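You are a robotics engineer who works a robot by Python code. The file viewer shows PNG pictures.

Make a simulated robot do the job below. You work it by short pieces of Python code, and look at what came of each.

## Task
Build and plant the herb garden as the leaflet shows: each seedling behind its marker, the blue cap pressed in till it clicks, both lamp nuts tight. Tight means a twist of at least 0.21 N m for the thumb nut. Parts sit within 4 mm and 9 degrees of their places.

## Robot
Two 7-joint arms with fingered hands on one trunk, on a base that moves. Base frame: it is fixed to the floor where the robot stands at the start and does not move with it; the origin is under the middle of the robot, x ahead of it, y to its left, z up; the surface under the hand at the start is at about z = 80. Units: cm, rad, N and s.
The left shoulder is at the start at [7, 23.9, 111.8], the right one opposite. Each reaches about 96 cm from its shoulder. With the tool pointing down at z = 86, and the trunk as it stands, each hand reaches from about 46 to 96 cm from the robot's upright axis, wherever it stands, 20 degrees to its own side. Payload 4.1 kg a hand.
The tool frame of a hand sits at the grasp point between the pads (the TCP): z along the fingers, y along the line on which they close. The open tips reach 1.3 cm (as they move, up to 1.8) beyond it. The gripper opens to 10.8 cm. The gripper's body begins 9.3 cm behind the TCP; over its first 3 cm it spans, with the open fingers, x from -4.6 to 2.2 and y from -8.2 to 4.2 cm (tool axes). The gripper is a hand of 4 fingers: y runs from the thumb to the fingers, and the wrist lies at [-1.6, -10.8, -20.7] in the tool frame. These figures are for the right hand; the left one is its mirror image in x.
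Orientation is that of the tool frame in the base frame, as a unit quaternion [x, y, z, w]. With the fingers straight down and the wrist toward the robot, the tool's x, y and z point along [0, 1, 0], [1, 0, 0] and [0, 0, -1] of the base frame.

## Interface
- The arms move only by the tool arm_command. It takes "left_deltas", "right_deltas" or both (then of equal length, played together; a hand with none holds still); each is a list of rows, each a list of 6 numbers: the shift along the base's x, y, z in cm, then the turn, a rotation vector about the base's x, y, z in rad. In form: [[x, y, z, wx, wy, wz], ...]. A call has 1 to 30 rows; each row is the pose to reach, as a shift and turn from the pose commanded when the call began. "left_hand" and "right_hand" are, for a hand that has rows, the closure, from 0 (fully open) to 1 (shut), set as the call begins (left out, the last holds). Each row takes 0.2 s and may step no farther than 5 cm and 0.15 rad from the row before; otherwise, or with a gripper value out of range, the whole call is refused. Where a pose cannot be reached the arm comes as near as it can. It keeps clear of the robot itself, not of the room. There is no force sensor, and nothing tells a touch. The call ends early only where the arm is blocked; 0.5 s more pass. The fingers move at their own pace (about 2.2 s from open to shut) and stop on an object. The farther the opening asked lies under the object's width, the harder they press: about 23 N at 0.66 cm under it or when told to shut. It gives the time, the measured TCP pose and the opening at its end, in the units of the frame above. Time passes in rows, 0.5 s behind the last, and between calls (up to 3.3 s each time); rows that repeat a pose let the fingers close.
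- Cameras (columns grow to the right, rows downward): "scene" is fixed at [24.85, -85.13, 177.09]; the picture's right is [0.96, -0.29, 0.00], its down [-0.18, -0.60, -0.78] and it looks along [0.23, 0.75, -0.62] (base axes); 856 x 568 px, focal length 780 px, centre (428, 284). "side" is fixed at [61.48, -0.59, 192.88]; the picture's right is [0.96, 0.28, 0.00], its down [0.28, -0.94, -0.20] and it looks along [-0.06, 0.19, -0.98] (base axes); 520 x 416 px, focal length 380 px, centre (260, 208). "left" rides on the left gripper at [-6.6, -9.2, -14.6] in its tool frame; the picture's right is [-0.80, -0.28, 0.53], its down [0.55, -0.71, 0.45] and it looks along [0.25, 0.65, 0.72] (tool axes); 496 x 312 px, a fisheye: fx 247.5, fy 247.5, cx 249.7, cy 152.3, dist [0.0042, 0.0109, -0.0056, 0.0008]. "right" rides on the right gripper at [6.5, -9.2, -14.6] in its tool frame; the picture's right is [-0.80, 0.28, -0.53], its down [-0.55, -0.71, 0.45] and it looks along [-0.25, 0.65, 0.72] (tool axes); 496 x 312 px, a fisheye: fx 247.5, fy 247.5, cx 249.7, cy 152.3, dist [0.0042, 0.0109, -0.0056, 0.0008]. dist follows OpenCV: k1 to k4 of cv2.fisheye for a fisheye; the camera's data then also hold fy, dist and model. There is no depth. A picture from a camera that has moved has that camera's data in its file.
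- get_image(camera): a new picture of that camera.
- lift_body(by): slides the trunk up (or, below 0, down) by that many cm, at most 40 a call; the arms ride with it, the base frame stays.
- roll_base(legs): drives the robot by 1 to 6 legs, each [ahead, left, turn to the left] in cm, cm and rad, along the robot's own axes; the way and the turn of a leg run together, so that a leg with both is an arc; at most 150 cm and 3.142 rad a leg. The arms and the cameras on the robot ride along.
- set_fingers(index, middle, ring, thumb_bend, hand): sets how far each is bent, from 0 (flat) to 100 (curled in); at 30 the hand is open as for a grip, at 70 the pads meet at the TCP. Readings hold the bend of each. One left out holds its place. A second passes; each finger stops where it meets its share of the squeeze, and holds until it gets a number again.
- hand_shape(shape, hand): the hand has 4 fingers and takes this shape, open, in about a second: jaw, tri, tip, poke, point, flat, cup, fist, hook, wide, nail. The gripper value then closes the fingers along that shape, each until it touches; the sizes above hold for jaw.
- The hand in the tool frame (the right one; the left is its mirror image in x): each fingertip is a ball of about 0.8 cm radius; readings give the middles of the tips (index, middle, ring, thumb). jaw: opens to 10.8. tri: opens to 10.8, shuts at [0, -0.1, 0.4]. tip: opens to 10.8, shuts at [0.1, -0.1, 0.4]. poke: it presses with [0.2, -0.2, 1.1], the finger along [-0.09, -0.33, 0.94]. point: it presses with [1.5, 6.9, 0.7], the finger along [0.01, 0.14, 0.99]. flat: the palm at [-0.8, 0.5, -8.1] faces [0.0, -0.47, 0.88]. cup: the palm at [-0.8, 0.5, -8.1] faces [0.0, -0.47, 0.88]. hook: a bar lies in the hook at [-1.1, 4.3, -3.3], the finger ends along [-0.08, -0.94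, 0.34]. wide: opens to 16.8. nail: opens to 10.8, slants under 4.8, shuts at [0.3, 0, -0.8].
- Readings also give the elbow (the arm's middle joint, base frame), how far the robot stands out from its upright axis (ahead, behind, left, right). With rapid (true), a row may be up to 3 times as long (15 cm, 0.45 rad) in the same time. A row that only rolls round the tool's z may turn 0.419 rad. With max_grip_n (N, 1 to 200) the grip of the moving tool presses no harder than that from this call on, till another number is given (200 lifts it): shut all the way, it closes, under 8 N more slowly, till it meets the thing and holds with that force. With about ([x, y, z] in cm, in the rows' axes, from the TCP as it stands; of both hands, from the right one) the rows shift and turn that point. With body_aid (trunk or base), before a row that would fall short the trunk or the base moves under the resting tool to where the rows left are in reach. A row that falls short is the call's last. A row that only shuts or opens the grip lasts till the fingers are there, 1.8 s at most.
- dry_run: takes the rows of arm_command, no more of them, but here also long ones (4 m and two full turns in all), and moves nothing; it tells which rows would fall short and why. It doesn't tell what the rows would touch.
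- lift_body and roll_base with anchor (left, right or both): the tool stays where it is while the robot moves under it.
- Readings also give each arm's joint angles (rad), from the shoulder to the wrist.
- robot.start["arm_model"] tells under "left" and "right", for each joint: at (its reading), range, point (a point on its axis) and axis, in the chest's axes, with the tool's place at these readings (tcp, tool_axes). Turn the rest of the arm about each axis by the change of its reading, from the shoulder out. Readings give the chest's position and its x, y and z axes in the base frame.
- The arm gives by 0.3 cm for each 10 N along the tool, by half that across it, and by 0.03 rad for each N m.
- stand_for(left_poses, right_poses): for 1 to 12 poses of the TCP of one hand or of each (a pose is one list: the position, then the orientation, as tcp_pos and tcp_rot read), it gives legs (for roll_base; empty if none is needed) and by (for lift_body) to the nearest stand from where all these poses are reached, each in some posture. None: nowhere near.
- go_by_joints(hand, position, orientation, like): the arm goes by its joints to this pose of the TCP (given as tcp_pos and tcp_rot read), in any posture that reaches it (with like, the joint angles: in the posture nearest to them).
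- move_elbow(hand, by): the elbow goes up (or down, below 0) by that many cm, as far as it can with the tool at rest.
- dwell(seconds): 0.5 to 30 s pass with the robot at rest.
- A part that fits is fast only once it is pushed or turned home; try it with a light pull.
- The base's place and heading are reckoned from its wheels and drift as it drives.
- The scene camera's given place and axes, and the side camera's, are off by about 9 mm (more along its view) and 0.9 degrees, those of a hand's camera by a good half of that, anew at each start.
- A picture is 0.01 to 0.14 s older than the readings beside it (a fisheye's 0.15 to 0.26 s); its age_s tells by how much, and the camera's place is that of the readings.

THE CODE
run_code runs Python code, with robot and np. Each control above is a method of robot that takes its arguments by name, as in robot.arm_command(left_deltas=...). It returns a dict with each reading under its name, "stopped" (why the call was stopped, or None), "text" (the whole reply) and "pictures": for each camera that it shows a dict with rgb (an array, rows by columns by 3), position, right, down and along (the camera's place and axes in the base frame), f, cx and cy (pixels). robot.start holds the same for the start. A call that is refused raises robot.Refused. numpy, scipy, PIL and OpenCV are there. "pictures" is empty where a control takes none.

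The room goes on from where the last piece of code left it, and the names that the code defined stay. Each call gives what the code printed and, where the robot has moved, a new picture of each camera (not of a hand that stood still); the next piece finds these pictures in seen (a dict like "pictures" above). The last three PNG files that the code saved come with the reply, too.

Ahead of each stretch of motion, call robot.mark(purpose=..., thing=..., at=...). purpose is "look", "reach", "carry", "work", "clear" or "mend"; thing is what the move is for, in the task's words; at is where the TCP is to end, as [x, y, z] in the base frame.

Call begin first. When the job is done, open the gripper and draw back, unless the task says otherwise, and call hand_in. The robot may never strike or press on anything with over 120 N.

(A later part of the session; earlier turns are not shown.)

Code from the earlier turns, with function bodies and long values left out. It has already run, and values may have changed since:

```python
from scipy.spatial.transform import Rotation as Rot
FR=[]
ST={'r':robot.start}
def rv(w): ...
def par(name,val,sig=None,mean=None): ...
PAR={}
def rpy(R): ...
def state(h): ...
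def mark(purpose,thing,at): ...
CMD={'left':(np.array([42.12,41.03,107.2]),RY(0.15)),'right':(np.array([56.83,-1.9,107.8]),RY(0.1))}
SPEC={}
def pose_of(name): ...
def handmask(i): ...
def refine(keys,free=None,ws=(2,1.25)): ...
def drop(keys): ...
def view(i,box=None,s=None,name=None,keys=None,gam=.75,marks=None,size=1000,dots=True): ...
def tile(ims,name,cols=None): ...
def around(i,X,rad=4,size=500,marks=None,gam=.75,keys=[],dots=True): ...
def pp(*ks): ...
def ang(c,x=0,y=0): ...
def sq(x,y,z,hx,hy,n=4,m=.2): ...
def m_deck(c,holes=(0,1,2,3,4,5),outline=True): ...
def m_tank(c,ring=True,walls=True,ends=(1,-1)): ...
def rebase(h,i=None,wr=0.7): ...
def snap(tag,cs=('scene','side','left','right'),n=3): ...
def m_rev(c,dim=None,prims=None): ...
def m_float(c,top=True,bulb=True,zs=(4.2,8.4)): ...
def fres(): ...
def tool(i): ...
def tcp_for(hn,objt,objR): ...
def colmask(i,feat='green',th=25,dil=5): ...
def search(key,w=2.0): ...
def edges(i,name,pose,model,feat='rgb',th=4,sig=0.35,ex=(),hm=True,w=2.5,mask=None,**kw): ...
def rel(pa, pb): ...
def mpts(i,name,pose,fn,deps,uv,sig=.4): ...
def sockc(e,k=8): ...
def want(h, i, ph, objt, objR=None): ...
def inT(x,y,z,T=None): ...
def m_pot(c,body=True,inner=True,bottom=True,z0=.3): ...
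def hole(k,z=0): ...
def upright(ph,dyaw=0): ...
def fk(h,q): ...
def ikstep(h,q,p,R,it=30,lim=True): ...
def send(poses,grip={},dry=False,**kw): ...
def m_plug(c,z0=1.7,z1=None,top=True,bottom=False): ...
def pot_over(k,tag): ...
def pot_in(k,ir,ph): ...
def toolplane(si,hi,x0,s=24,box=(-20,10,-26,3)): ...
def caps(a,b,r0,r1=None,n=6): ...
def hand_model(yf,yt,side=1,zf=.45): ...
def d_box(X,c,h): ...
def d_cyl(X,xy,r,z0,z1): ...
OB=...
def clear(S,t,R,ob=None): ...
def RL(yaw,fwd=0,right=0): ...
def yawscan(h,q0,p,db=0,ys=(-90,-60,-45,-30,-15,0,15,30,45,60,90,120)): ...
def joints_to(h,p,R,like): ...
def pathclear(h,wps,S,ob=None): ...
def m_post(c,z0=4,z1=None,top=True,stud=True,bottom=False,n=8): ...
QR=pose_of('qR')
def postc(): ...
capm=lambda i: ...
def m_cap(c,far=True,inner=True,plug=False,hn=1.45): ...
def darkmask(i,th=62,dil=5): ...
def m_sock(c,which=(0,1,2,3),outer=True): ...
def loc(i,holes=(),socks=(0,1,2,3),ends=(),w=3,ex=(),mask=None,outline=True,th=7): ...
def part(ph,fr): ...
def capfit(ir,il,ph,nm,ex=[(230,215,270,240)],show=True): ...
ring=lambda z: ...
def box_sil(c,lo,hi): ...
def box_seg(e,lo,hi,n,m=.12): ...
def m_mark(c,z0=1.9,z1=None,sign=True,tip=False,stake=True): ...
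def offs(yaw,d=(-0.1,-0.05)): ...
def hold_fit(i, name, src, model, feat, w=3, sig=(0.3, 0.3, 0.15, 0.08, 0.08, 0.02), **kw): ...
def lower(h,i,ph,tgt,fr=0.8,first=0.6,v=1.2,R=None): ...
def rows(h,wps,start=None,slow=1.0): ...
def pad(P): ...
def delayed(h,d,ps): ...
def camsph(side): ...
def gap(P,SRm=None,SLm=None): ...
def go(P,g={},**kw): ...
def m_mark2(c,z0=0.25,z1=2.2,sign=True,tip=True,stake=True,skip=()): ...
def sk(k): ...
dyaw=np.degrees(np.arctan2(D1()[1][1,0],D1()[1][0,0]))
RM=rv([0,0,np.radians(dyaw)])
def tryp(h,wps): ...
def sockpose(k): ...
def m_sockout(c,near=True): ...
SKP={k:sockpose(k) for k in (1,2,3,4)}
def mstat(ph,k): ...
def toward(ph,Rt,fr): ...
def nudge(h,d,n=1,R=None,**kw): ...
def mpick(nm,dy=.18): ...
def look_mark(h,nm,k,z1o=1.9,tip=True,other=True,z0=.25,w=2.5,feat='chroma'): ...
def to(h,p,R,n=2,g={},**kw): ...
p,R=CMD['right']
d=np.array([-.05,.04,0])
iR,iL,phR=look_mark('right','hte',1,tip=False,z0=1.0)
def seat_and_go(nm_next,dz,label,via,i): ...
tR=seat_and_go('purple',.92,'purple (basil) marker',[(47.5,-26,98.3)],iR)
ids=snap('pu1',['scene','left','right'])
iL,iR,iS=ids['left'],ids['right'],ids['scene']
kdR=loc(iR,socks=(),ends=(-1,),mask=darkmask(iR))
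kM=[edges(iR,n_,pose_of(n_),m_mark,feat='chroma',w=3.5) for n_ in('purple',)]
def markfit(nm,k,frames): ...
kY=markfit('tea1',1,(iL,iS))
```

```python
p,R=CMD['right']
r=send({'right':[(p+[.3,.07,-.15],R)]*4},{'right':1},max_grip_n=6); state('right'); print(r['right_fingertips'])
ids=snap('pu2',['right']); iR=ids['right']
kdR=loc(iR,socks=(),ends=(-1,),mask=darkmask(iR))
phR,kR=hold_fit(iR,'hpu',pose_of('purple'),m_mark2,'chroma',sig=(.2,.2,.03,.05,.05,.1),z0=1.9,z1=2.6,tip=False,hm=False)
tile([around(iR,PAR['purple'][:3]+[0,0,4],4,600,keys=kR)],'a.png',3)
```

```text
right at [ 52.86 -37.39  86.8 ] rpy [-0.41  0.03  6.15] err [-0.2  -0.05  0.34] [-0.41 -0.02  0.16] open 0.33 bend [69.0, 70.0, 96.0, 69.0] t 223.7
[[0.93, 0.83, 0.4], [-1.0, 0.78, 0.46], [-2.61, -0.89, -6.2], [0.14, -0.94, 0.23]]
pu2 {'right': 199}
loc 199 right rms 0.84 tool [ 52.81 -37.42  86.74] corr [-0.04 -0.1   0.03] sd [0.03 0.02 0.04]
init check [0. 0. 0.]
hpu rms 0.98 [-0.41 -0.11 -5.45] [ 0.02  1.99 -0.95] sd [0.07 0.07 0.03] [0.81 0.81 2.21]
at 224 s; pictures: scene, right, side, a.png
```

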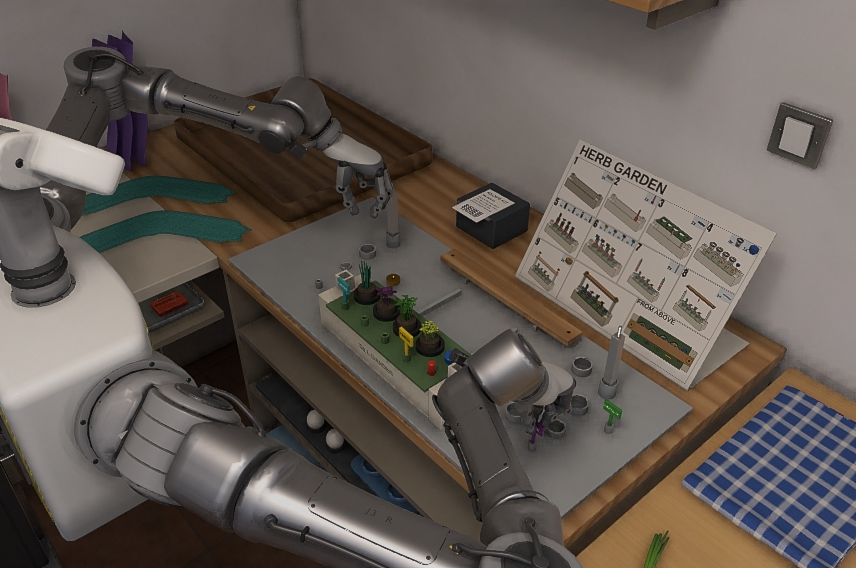

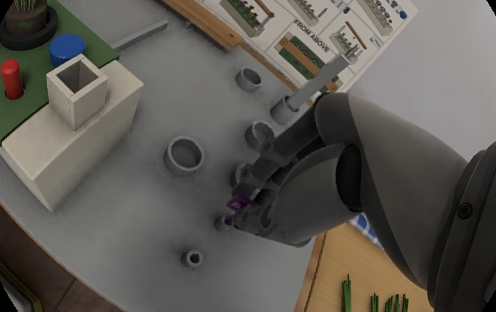

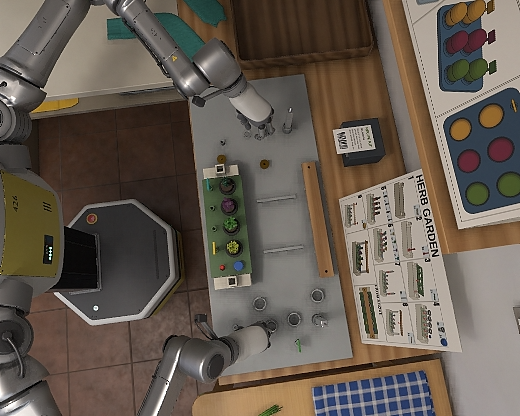

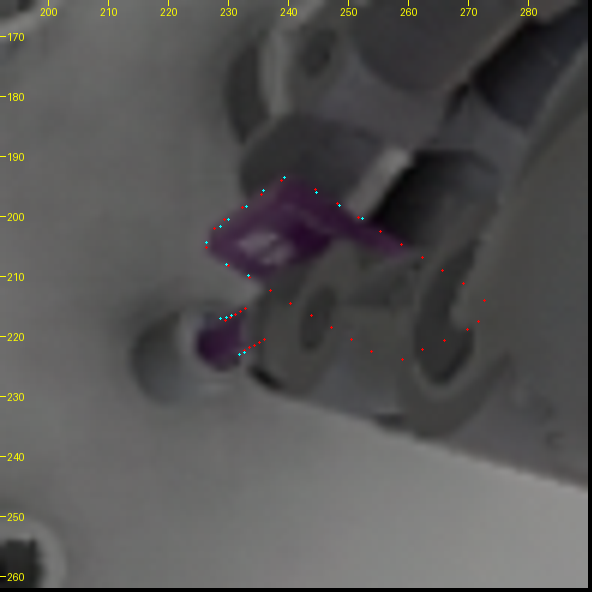

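```python
rebase('right',iR,0); pR,RR=CMD['right']
p1,R1=tcp_for('hpu',sk(2)+[0,0,.8],RM); print(p1,rpy(R1))
wR=[(pR+[0,0,2.6],RR,0.9,.6),((50.5,-30,99.8),4,3.6,3.0),((47.2,-13,101.2),R1,4.4,2.5),(p1+[-.1,-1.2,4.0],R1,3.5,2.0),(p1,R1,1.3,0)]
P={'right':rows('right',wR)}
print(np.round([p for p,_ in P['right']],1)[8:])
mark('carry','purple (basil) marker to socket 2',p1)
go(P)
par('hpu',PAR['hpu'].copy(),[.4,.4,.03,.08,.08,.12])
iR,iL,phR=look_mark('right','hpu',2,w=4)
```

```text
rebase right [-0.25 -0.08  0.27] [-0.44 -0.06  0.01]
[46.01 -3.14 95.96] [-0.02 -1.99  0.09]
[[ 50.  -27.3 100. ]
 [ 49.4 -24.1 100.3]
 [ 48.6 -20.1 100.6]
 [ 47.9 -16.5 100.9]
 [ 47.4 -14.  101.1]
 [ 47.  -11.6 101. ]
 [ 46.6  -9.1 100.6]
 [ 46.2  -6.3 100.2]
 [ 46.   -4.4  99.3]
 [ 46.   -3.7  97.9]
 [ 46.   -3.4  96.7]
 [ 46.   -3.1  96. ]]
20 rows
right at [46.1  -3.08 95.82] rpy [-0.03 -2.07  0.08] err [ 0.09  0.06 -0.14] [-0.   -0.08 -0.01] open 0.19 bend [69.0, 70.0, 100.0, 69.0] t 228.9
hpu {'scene': 200, 'right': 201, 'left': 202}
loc 201 right rms 0.77 tool [46.15 -3.   95.84] corr [0.08 0.02 0.  ] sd [0.02 0.02 0.03]
loc 202 left rms 0.82 tool [60.05 15.07 97.25] corr [ 0.04 -0.04  0.01] sd [0.02 0.02 0.05]
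1.9861907396068434 [-0.38 -0.07 -5.45] [ 0.76  2.55 -4.32]
tip-socket [0.19 0.17 0.68] tilt [ 0.46 -0.53] yaw -3.219095146229004
at 229 s; pictures: scene, right, side, a.png
```

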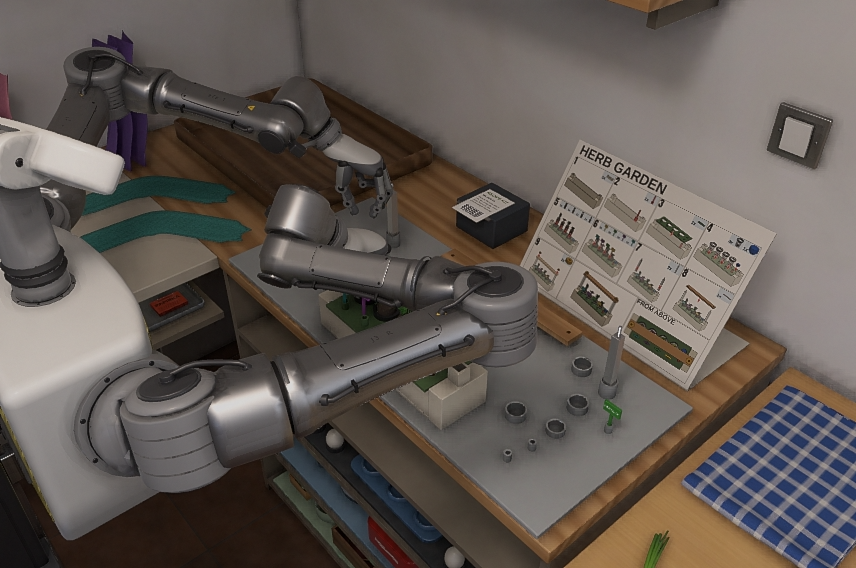

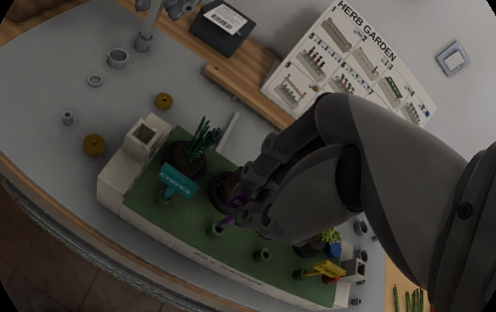

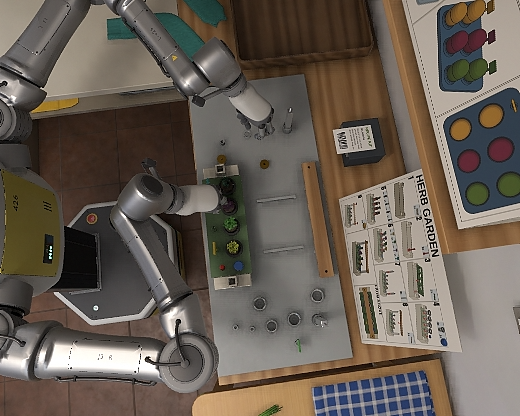

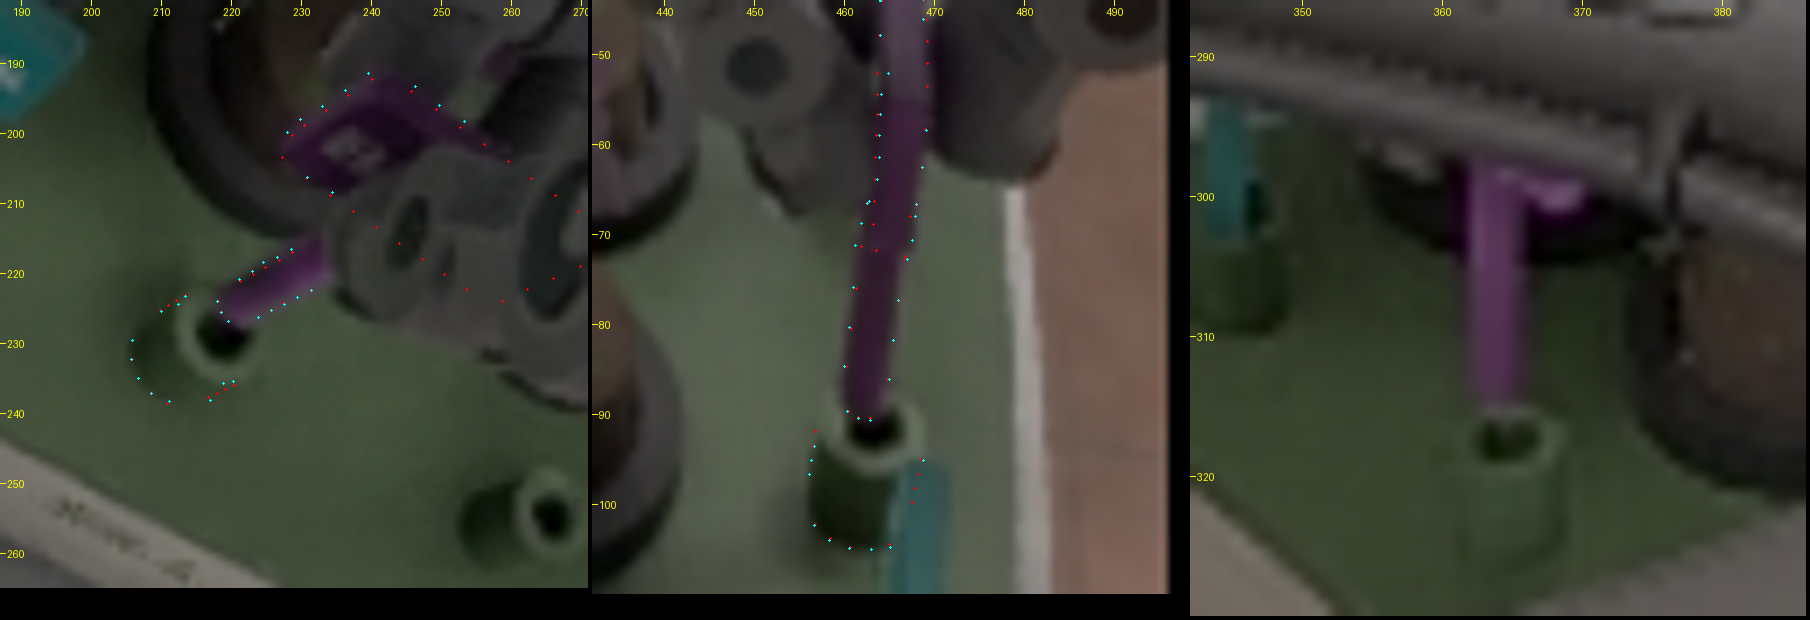

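```python
p,R=want('right',iR,phR,sk(2)+[0,0,.25],toward(phR,RM,0.9))
mark('carry','purple (basil) marker into socket 2',p-[0,0,1.6])
to('right',p,R)
iR,iL,phR=look_mark('right','hpu',2)
```

```text
right at [45.73 -3.24 95.42] rpy [-0.57 -2.36  3.08] err [-0.06  0.01 -0.12] [-0.07  0.03  0.07] open 0.16 bend [69.0, 70.0, 100.0, 69.0] t 229.8
hpu {'scene': 203, 'right': 204, 'left': 205}
loc 204 right rms 0.84 tool [45.92 -3.15 95.33] corr [ 0.16  0.1  -0.09] sd [0.02 0.02 0.02]
loc 205 left rms 0.87 tool [60.05 15.06 97.26] corr [ 0.04 -0.05  0.02] sd [0.02 0.02 0.04]
1.905200071593015 [-0.42 -0.02 -5.39] [ 0.84  2.9  -4.83]
tip-socket [-0.07  0.01  0.24] tilt [ 0.6  -0.18] yaw -1.0705725714732526
at 230 s; pictures: scene, right, side, a.png
```

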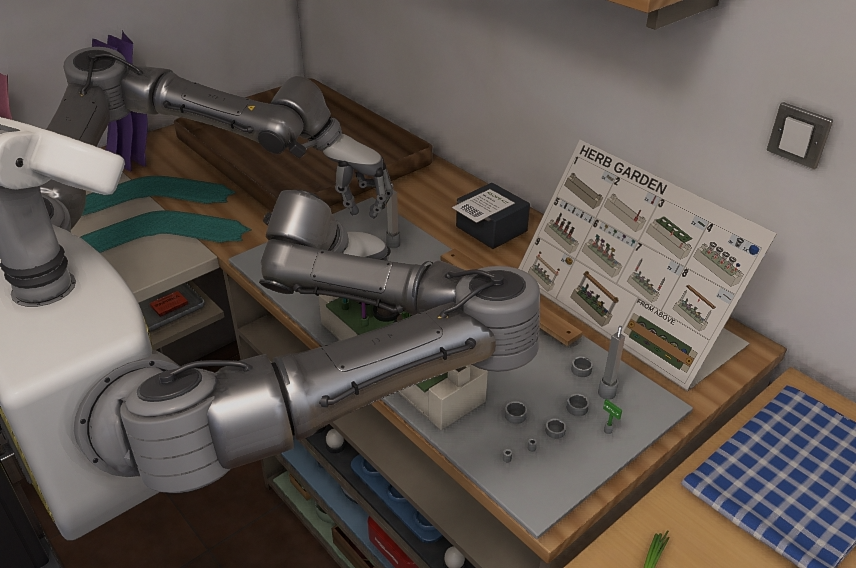

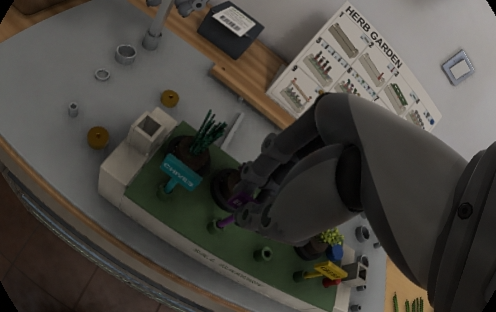

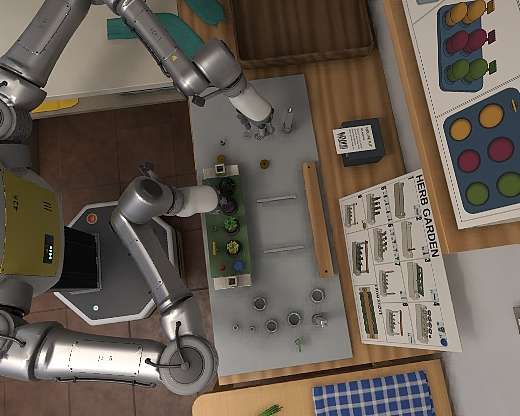

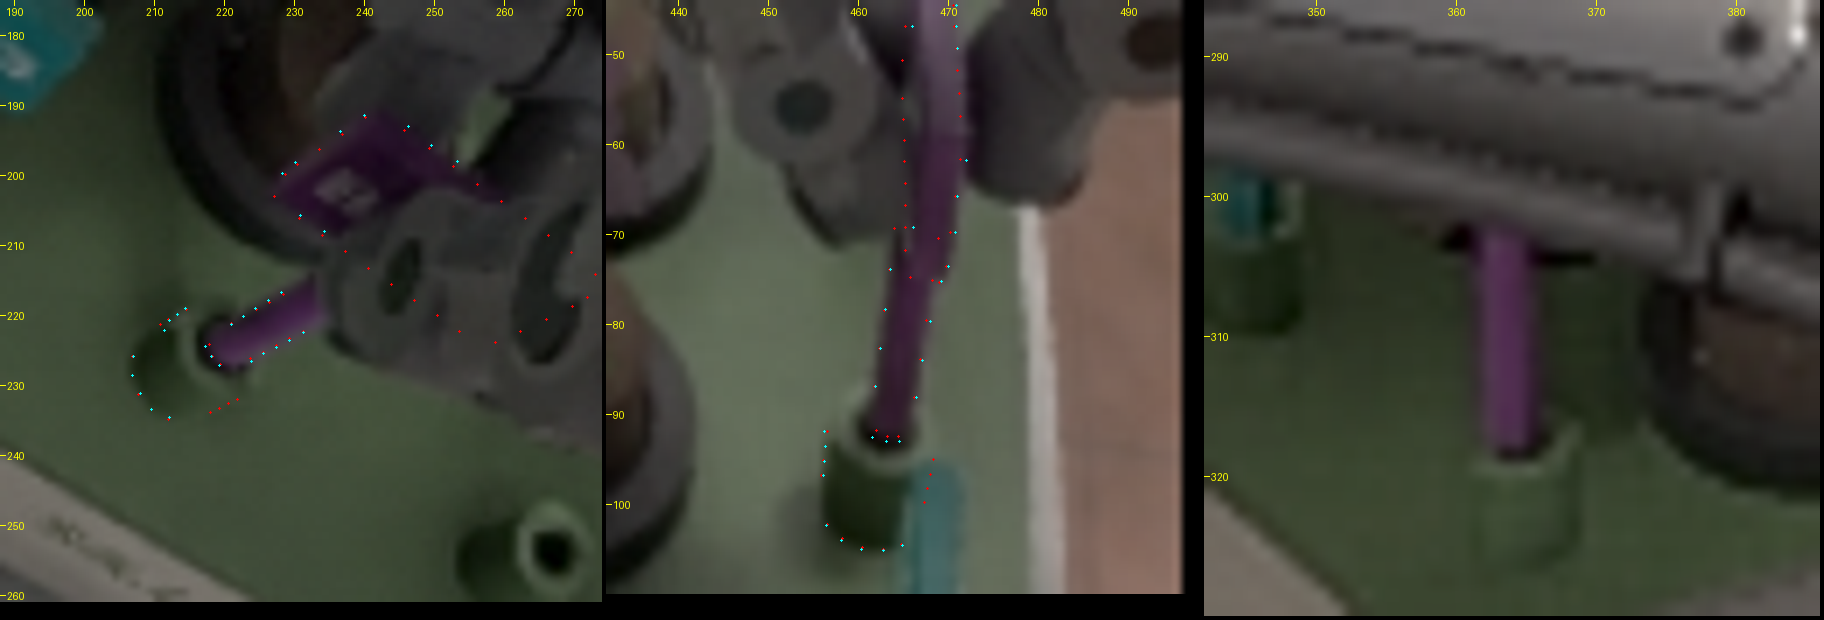

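```python
p,R=CMD['right']; d=np.array([.07,0.01,0])
send({'right':[(p+d+[0,0,-.15],R),(p+d+[0,0,-.5],R),(p+d+[0,0,-.9],R)]}); state('right')
par('hpu',PAR['hpu'].copy(),[.3,.3,.3,.06,.06,.1])
iR,iL,phR=look_mark('right','hpu',2,tip=False,z0=1.0)
```

```text
right at [46.13 -3.12 94.57] rpy [-0.63 -2.27  2.93] err [ 0.28  0.12 -0.07] [-0.13  0.12 -0.09] open 0.17 bend [69.0, 70.0, 100.0, 69.0] t 230.9
hpu {'scene': 206, 'right': 207, 'left': 208}
loc 207 right rms 0.96 tool [46.03 -3.14 94.52] corr [ 0.    0.02 -0.06] sd [0.02 0.02 0.03]
loc 208 left rms 0.73 tool [60.05 15.04 97.26] corr [ 0.04 -0.07  0.03] sd [0.02 0.02 0.05]
1.8115059917003729 [-0.43 -0.02 -5.35] [ 0.84  2.99 -4.49]
tip-socket [ 0.06  0.03 -0.58] tilt [0.67 0.02] yaw -0.6099704034866263
at 231 s; pictures: scene, right, side, a.png
```

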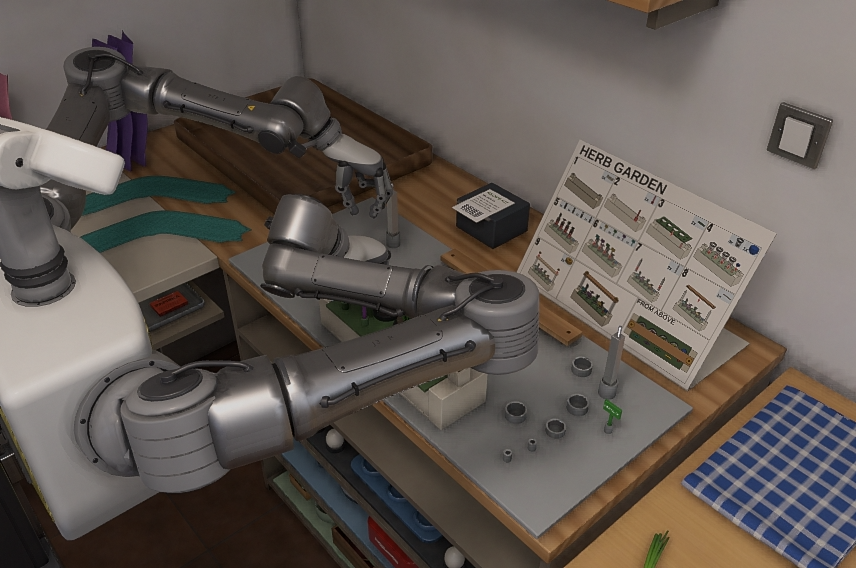

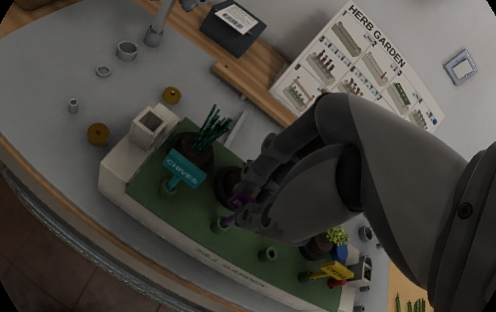

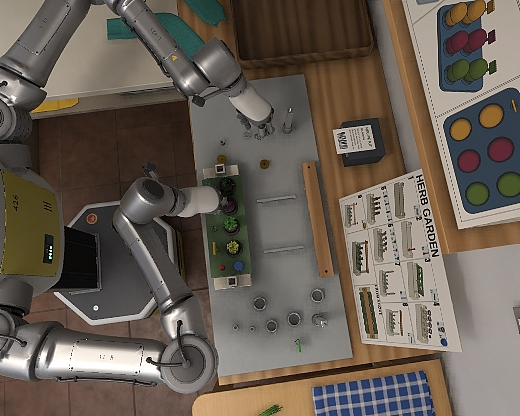

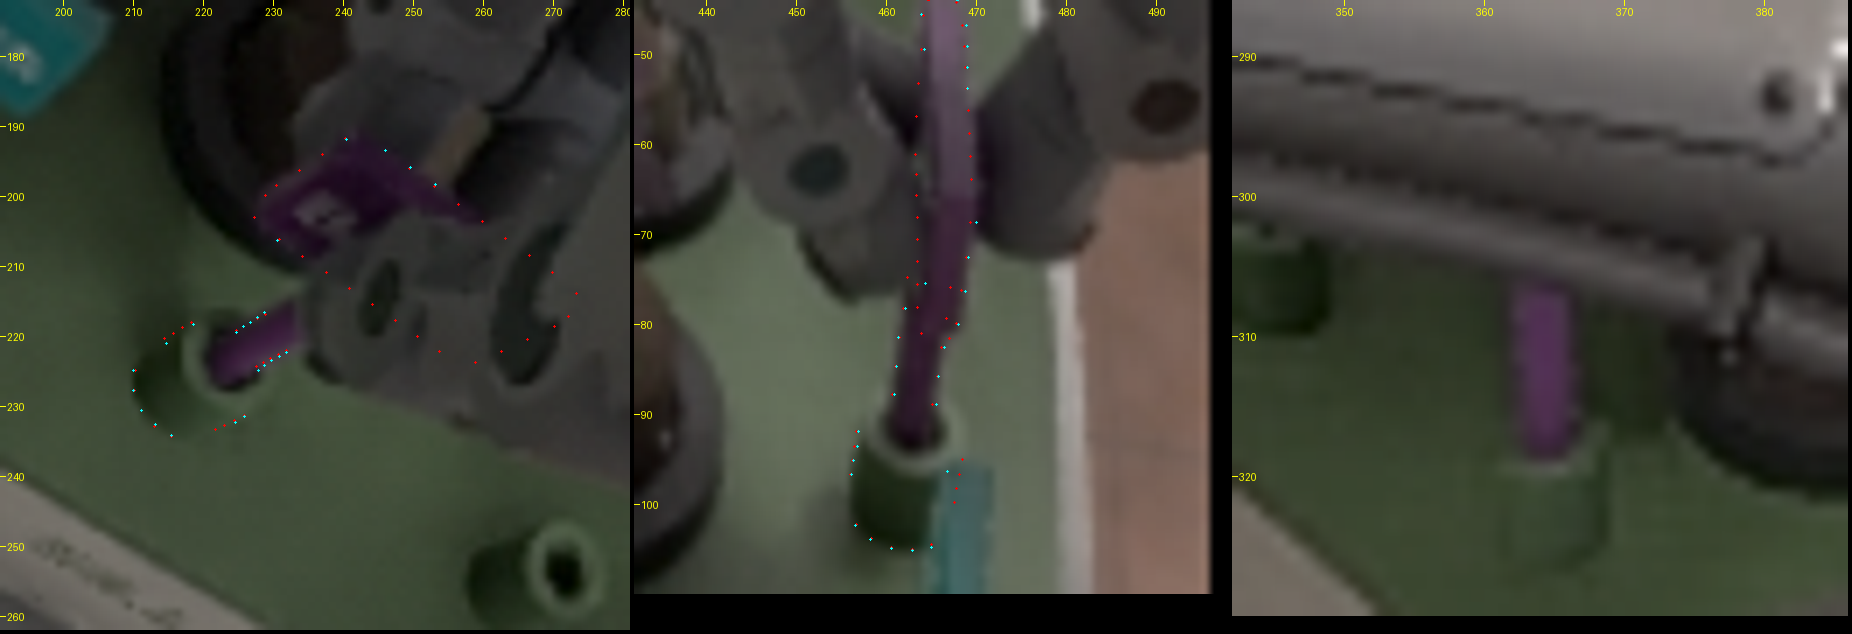

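```python
S21=hand_model(1.6+.9,-1.6,1); tG=mpick('green',.28)
print(pathclear('right',[((45.7,-3,98),3,2,1),((52,-27,98.3),6,4.4,3.),(tG+[0,0,5.5],6,4,2.5),(tG,6,1.4,0)],S21,{k:OB[k] for k in('postR','leaflet')}))
tR=seat_and_go('green',.92,'green (parsley) marker',[(52,-28,98.3)],iR); FILLED=[4,1,2]
ids=snap('gr1',['scene','left','right']); iL,iR,iS=ids['left'],ids['right'],ids['scene']
kM=[edges(iR,n_,pose_of(n_),m_mark,feat='chroma',w=4) for n_ in('green',)]
kq=[edges(iR,'qR',QR,m_post,w=3)]
print(refine(kM+kq,['f%d'%iR],ws=(3,2,1.25)),tool(iR)[0],tR)
kdL=loc(iL,socks=(2,),ends=(1,),mask=darkmask(iL))
kY=markfit('pur1',2,(iL,iS))
tile([around(iR,PAR['green'][:3]+[0,0,4],4,500,keys=kM),around(iR,PAR['qR'][:3]+[0,0,8],8,500,keys=kq),around(iL,sk(2)+[0,0,2],5,500,keys=kY),around(iS,sk(2)+[0,0,2],6,500,keys=kY)],'a.png',4)
```

```text
{'postR': 2.5, 'leaflet': 15.2}
right at [45.96 -3.11 93.77] rpy [-0.57 -2.36  2.92] err [0.13 0.11 0.05] [-0.06  0.03 -0.09] open 0.14 bend [69.0, 70.0, 100.0, 69.0] t 231.8
[[ 46.   -3.1  93.6]
 [ 46.   -3.1  94.3]
 [ 45.9  -3.1  96. ]
 [ 45.8  -3.3  97.7]
 [ 46.2  -4.8  98.1]
 [ 46.8  -7.3  98.1]
 [ 47.7 -10.9  98.2]
 [ 48.7 -15.   98.2]
 [ 49.8 -19.1  98.2]
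 [ 50.7 -23.   98.3]
 [ 51.5 -25.9  98.3]
 [ 52.5 -28.3  98. ]
 [ 54.  -30.3  97.3]
 [ 56.1 -32.7  96.3]
 [ 58.4 -35.5  95.2]
 [ 60.8 -38.3  94. ]
 [ 62.9 -40.7  93. ]
 [ 64.3 -42.3  91.9]
 [ 64.8 -42.9  90.1]
 [ 64.8 -42.9  88.7]
 [ 64.8 -42.9  87.3]
 [ 64.8 -42.9  86.6]]
22 rows
right at [ 64.63 -42.99  86.5 ] rpy [-0.11  0.2   5.9 ] err [-0.17 -0.07 -0.11] [-0.13  0.19 -0.1 ] open 2.12 bend [63.0, 63.0, 95.0, 62.0] t 238.2
gr1 {'scene': 209, 'left': 210, 'right': 211}
1.0669905058006672 [ 64.46 -43.06  86.66] [ 64.8  -42.93  86.61]
loc 210 left rms 0.87 tool [60.05 14.92 97.27] corr [ 0.07 -0.12  0.03] sd [0.02 0.02 0.04]
pur1 1.3669393691784628 [-0.26 -0.13  0.19] [-1.54  2.23 -0.41]
at 238 s; pictures: scene, right, side
```

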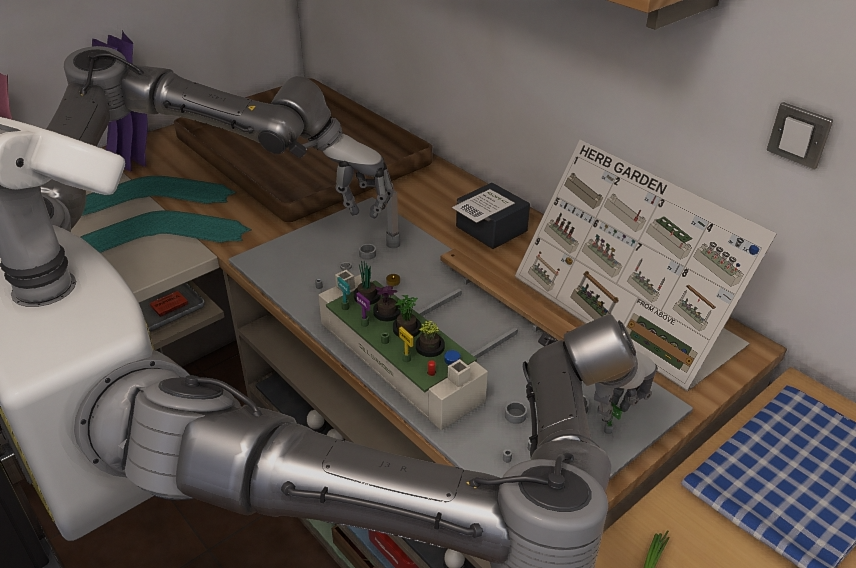

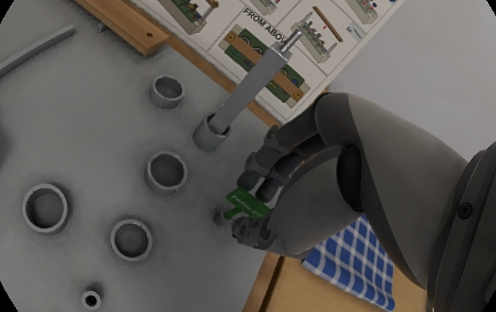

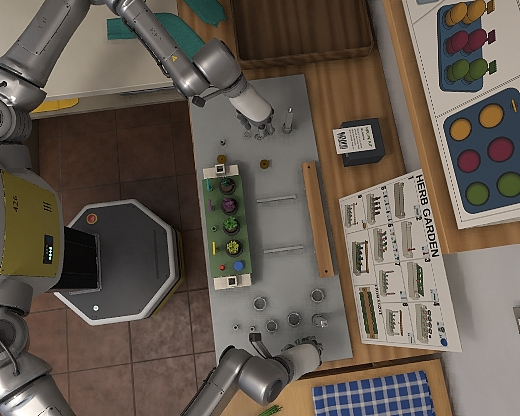

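```python
tile([around(iR,PAR['green'][:3]+[0,0,4],4,560,keys=kM),around(iR,PAR['qR'][:3]+[0,0,8],8,560,keys=kq),around(iL,sk(2)+[0,0,2],5,560,keys=kY),around(iS,sk(2)+[0,0,2],6,560,keys=kY)],'a.png',2)
```

```text
at 238 s; pictures: a.png
```

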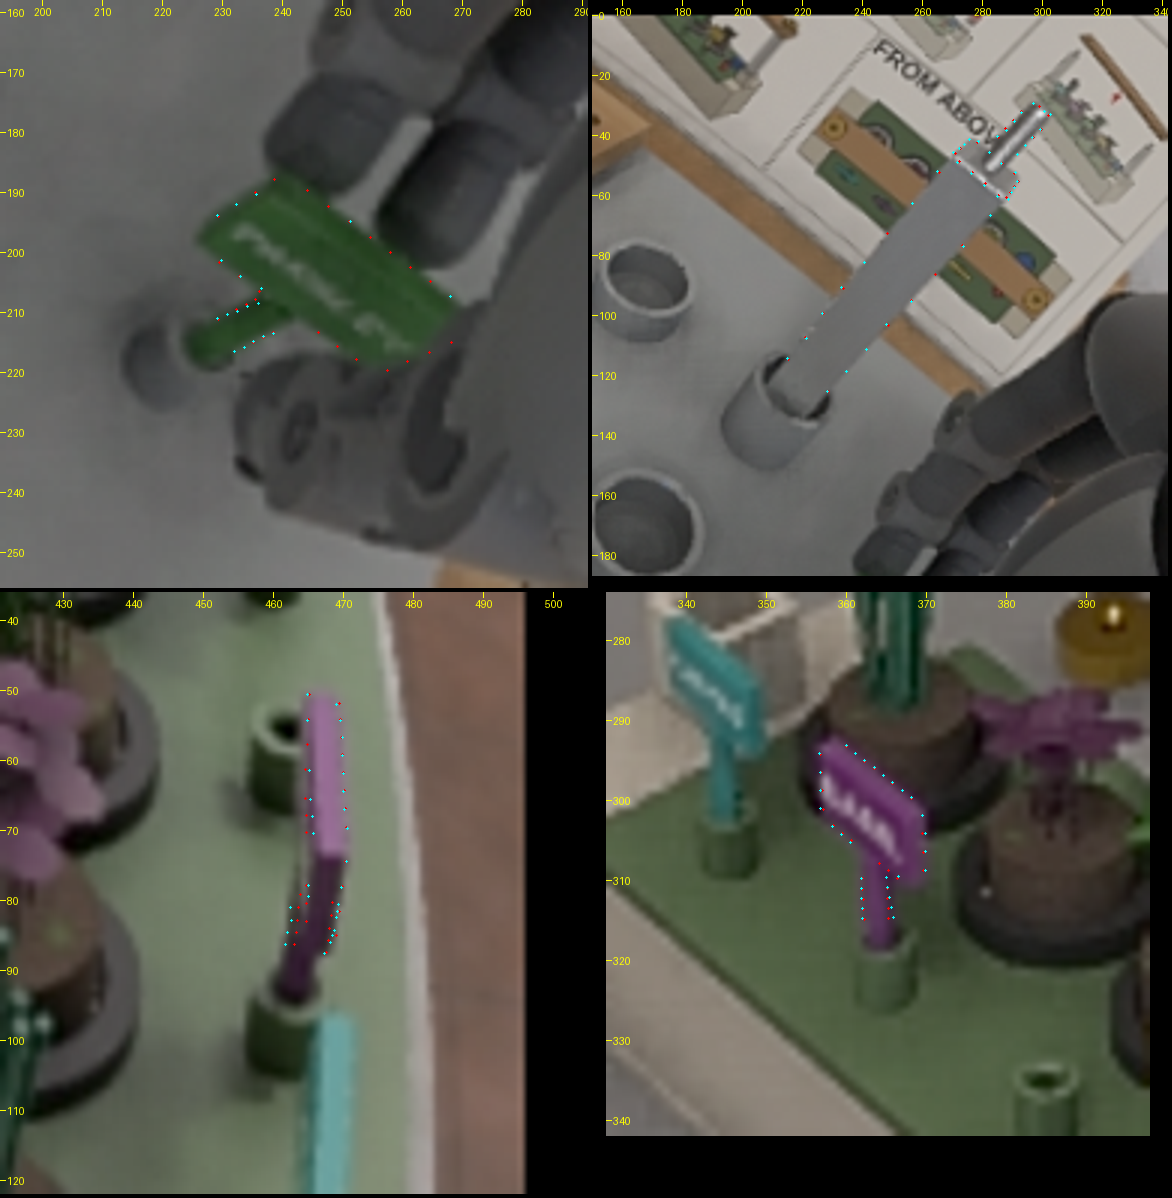

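```python
p,R=CMD['right']
r=send({'right':[(p+[.27,.1,-.08],R)]*4},{'right':1},max_grip_n=6); state('right'); print(r['right_fingertips'])
ids=snap('gr2',['right']); iR=ids['right']
kq=[edges(iR,'qR',QR,m_post,w=3)]; print(refine(kq,['f%d'%iR],ws=(3,2,1.25)),tool(iR)[0])
phR,kR=hold_fit(iR,'hgr',pose_of('green'),m_mark2,'chroma',sig=(.2,.2,.03,.05,.05,.1),z0=1.9,z1=2.6,tip=False,hm=False)
tile([around(iR,PAR['green'][:3]+[0,0,4],4,600,keys=kR)],'a.png',3)
```

```text
right at [ 64.83 -42.69  86.52] rpy [-0.11  0.2   5.9 ] err [-0.24  0.14 -0.01] [-0.13  0.19 -0.1 ] open 0.1 bend [70.0, 70.0, 95.0, 68.0] t 239.5
[[1.05, 0.67, 0.45], [-0.93, 0.76, 0.41], [-2.68, -0.81, -5.99], [0.08, -1.09, 0.3]]
gr2 {'right': 212}
1.0041336690515412 [ 64.91 -42.81  86.6 ]
init check [ 0.  0. -0.]
hgr rms 0.67 [-0.34 -0.01 -5.32] [0.07 1.39 1.58] sd [0.07 0.06 0.03] [0.73 0.77 1.22]
at 239 s; pictures: scene, right, side, a.png
```

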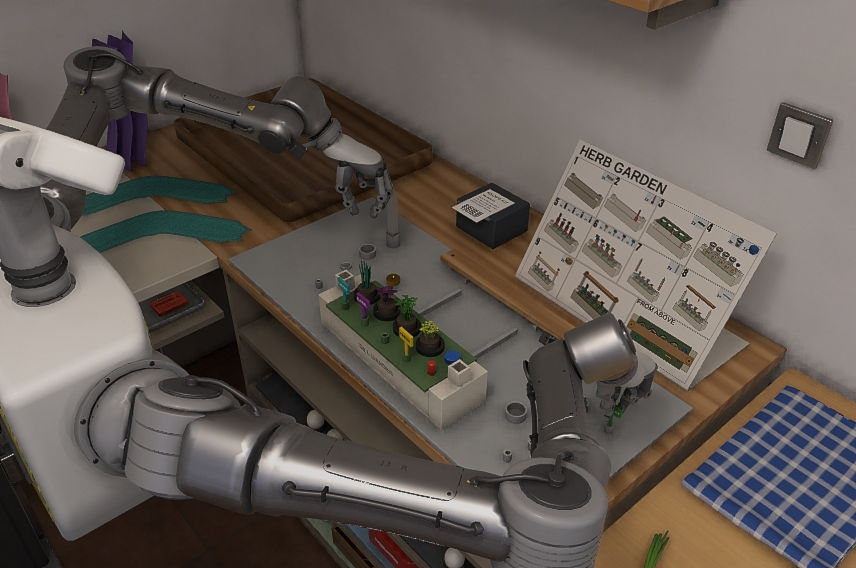

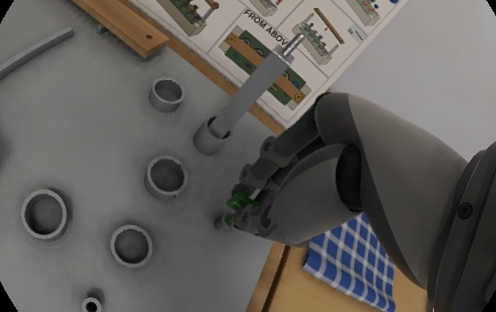

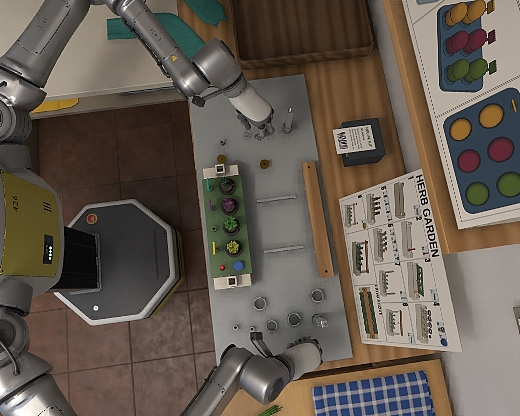

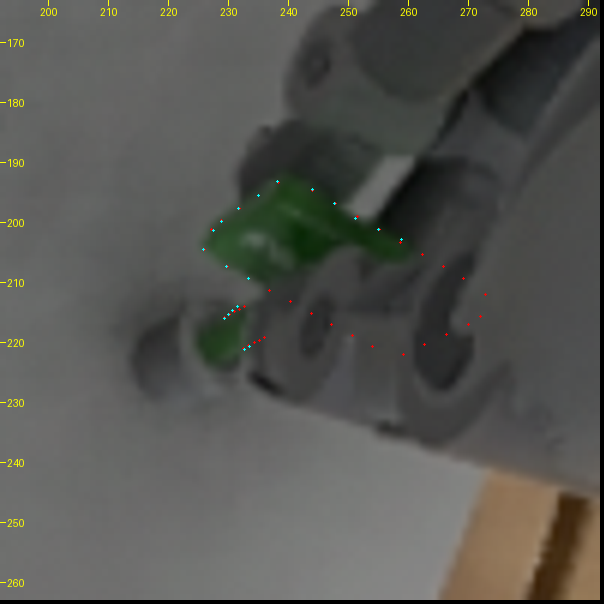

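```python
rebase('right',iR,0); pR,RR=CMD['right']
PAR['hgr'][5]=np.radians(-1.5)
p1,R1=tcp_for('hgr',sk(3)+[0,0,.8],RM); print(p1,rpy(R1))
wR=[(pR+[0,0,2.6],RR,0.9,.6),((58,-35,98.5),4,3.6,3.0),((47.3,-15,101.3),R1,4.4,2.5),(p1+[0,-.6,4.2],R1,3.0,1.5),(p1,R1,1.3,0)]
P={'right':rows('right',wR),'left':delayed('left',6,rows('left',[((63,14,98.5),-50,.8,0)]))}
print(np.round([p for p,_ in P['right']],1)[3:],gap(pad(P)).min())
mark('carry','green (parsley) marker to socket 3',p1)
go(P)
par('hgr',PAR['hgr'].copy(),[.4,.4,.03,.08,.08,.12])
iR,iL,phR=look_mark('right','hgr',3,w=3.5,feat='rgb')
```

```text
rebase right [-0.15  0.01  0.07] [-0.26  0.27 -0.16]
[45.92 -9.04 95.85] [-0.07 -1.39  0.64]
[[ 64.3 -42.1  90. ]
 [ 63.2 -40.8  91.6]
 [ 61.5 -39.   93.8]
 [ 59.8 -37.1  96. ]
 [ 58.5 -35.4  97.7]
 [ 57.2 -33.4  98.7]
 [ 55.8 -30.9  99.1]
 [ 54.  -27.5  99.5]
 [ 52.  -23.9 100.1]
 [ 50.1 -20.2 100.6]
 [ 48.6 -17.4 101. ]
 [ 47.5 -15.2 101.1]
 [ 46.8 -12.9 100.8]
 [ 46.2 -10.8 100.3]
 [ 45.9  -9.6  99.1]
 [ 45.9  -9.3  97.8]
 [ 45.9  -9.1  96.6]
 [ 45.9  -9.   95.8]] 20.9
21 rows
right at [45.89 -9.05 95.65] rpy [-0.12 -1.3   0.75] err [-0.03 -0.01 -0.2 ] [-0.05  0.09  0.11] open 0.08 bend [70.0, 70.0, 100.0, 69.0] t 244.9
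left at [62.95 13.94 98.17] rpy [ -0.26   0.02 -50.15] err [-0.05 -0.06 -0.33] [-0.15  0.21 -0.15] open 1.94 bend [63.0, 62.0, 95.0, 63.0] t 244.9
hgr {'scene': 213, 'right': 214, 'left': 215}
loc 214 right rms 0.64 tool [46.06 -8.96 95.63] corr [0.13 0.08 0.02] sd [0.02 0.03 0.02]
loc 215 left rms 0.92 tool [62.99 13.98 98.28] corr [ 0.04 -0.    0.04] sd [0.02 0.02 0.05]
1.7004658639020669 [-0.55  0.12 -5.22] [1.16 3.25 2.5 ]
tip-socket [-0.07  0.22  0.68] tilt [ 1.98 -0.93] yaw 4.025588737194301
at 245 s; pictures: scene, right, left, side, a.png
```

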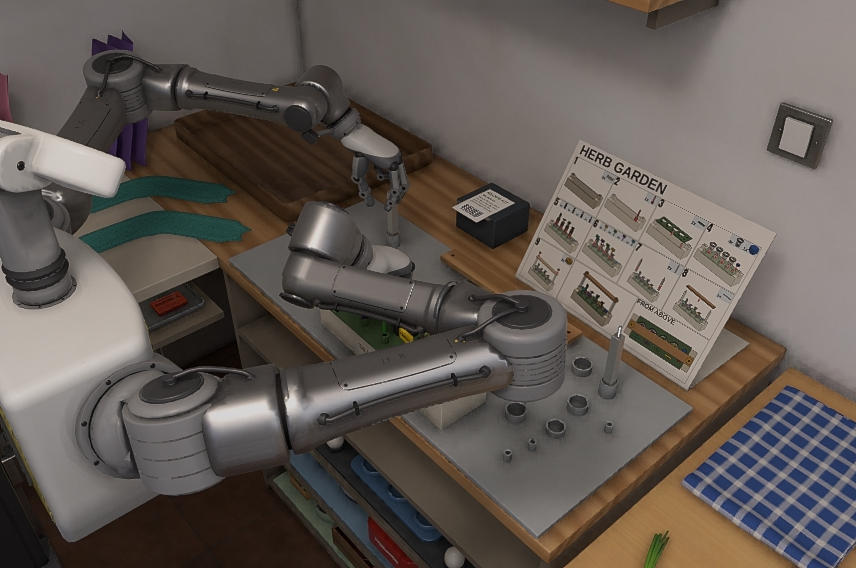

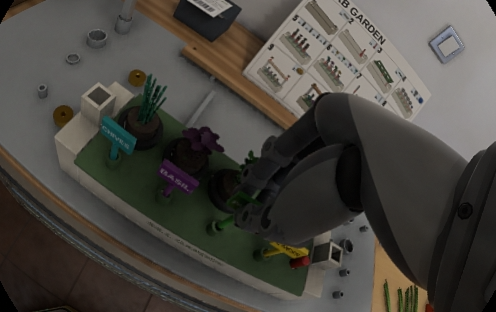

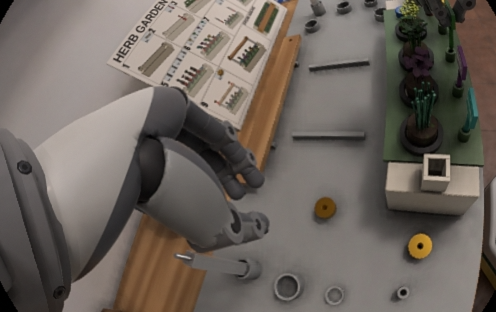

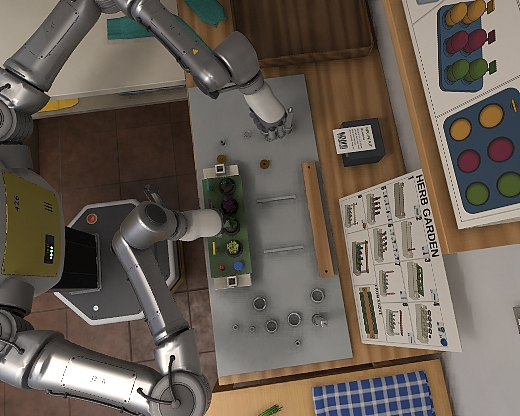

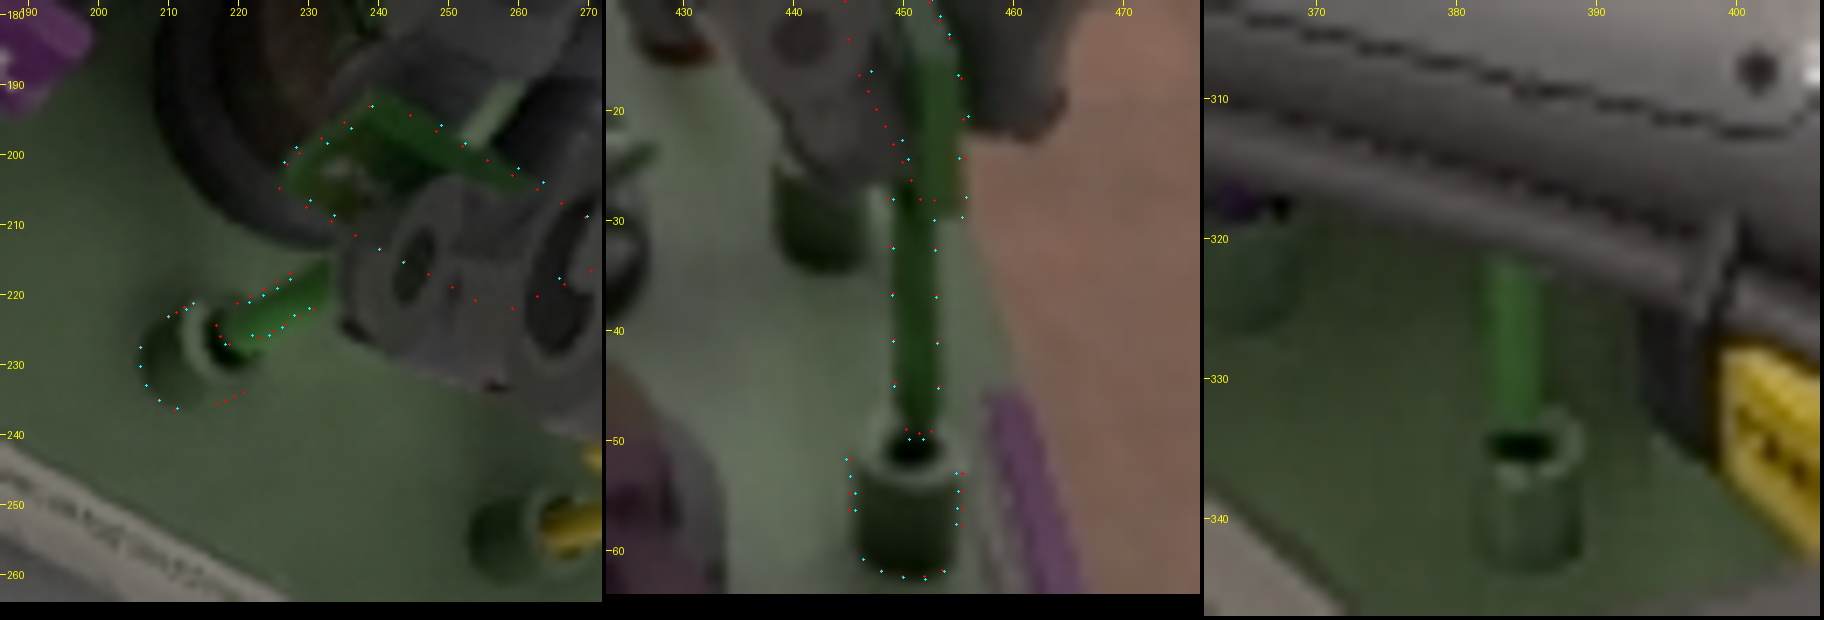

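```python
import cv2
def satframe(i):
    # a copy of frame i whose picture is the normalised green saturation
    im=FR[i]['rgb'].astype(float); s=(im[...,1]-0.5*(im[...,0]+im[...,2]))/(im.sum(2)/3+12)
    return np.repeat(np.clip(s*220+30,0,255)[...,None],3,2).astype('u1')
def with_sat(frames,fn):
    keep_={i:dict(FR[i]) for i in frames}
    for i in frames:
        FR[i]['rgb']=satframe(i)
        for k in [k for k in FR[i] if k not in keep_[i] or (isinstance(FR[i][k],np.ndarray) and k!='rgb' and FR[i][k].shape[:2]==FR[i]['rgb'].shape[:2])]: del FR[i][k]
    try: return fn()
    finally:
        for i in frames: FR[i].clear(); FR[i].update(keep_[i])
print(FR[iR].keys())
def refit():
    for q in [q for q in list(SPEC) if q[1]=='hgr']: drop(q)
    kY=[edges(iR,'hgr',phR,m_mark2,feat='rgb',w=2.5,hm=False,z0=.25,z1=1.9,th=5),edges(iL,'hgr',phR,m_mark2,feat='rgb',w=2.5,z0=.25,z1=3.3,hm=False,th=5),edges(ST['ids']['scene'],'hgr',phR,m_mark2,feat='rgb',w=2,z0=.25,z1=2.2,sign=False,tip=False,th=5)]
    print(refine(kY,['hgr'],ws=(2,1.25)),PAR['hgr'][:3],np.degrees(PAR['hgr'][3:])); mstat(phR,3)
    tile([around(q,sk(3)+[0,0,2.2],3.8,600,keys=kY) for q in (iR,iL,ST['ids']['scene'])],'a.png',3)
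with_sat([iR,iL,ST['ids']['scene']],refit)
```

```text
dict_keys(['position', 'right', 'down', 'along', 'f', 'cx', 'cy', 'fy', 'dist', 'model', 'age_s', 'rgb', 'cam', 'tag', 'id', 'tcp', 'rot', 'tips', 'T1', 'mask', 'Fgreen', 'Frgb'])
1.8829363190223607 [-0.61  0.06 -5.2 ] [ 0.22  3.21 -2.27]
tip-socket [-0.13  0.16  0.7 ] tilt [1.94 0.  ] yaw -0.7731804948298958
at 245 s; pictures: a.png
```

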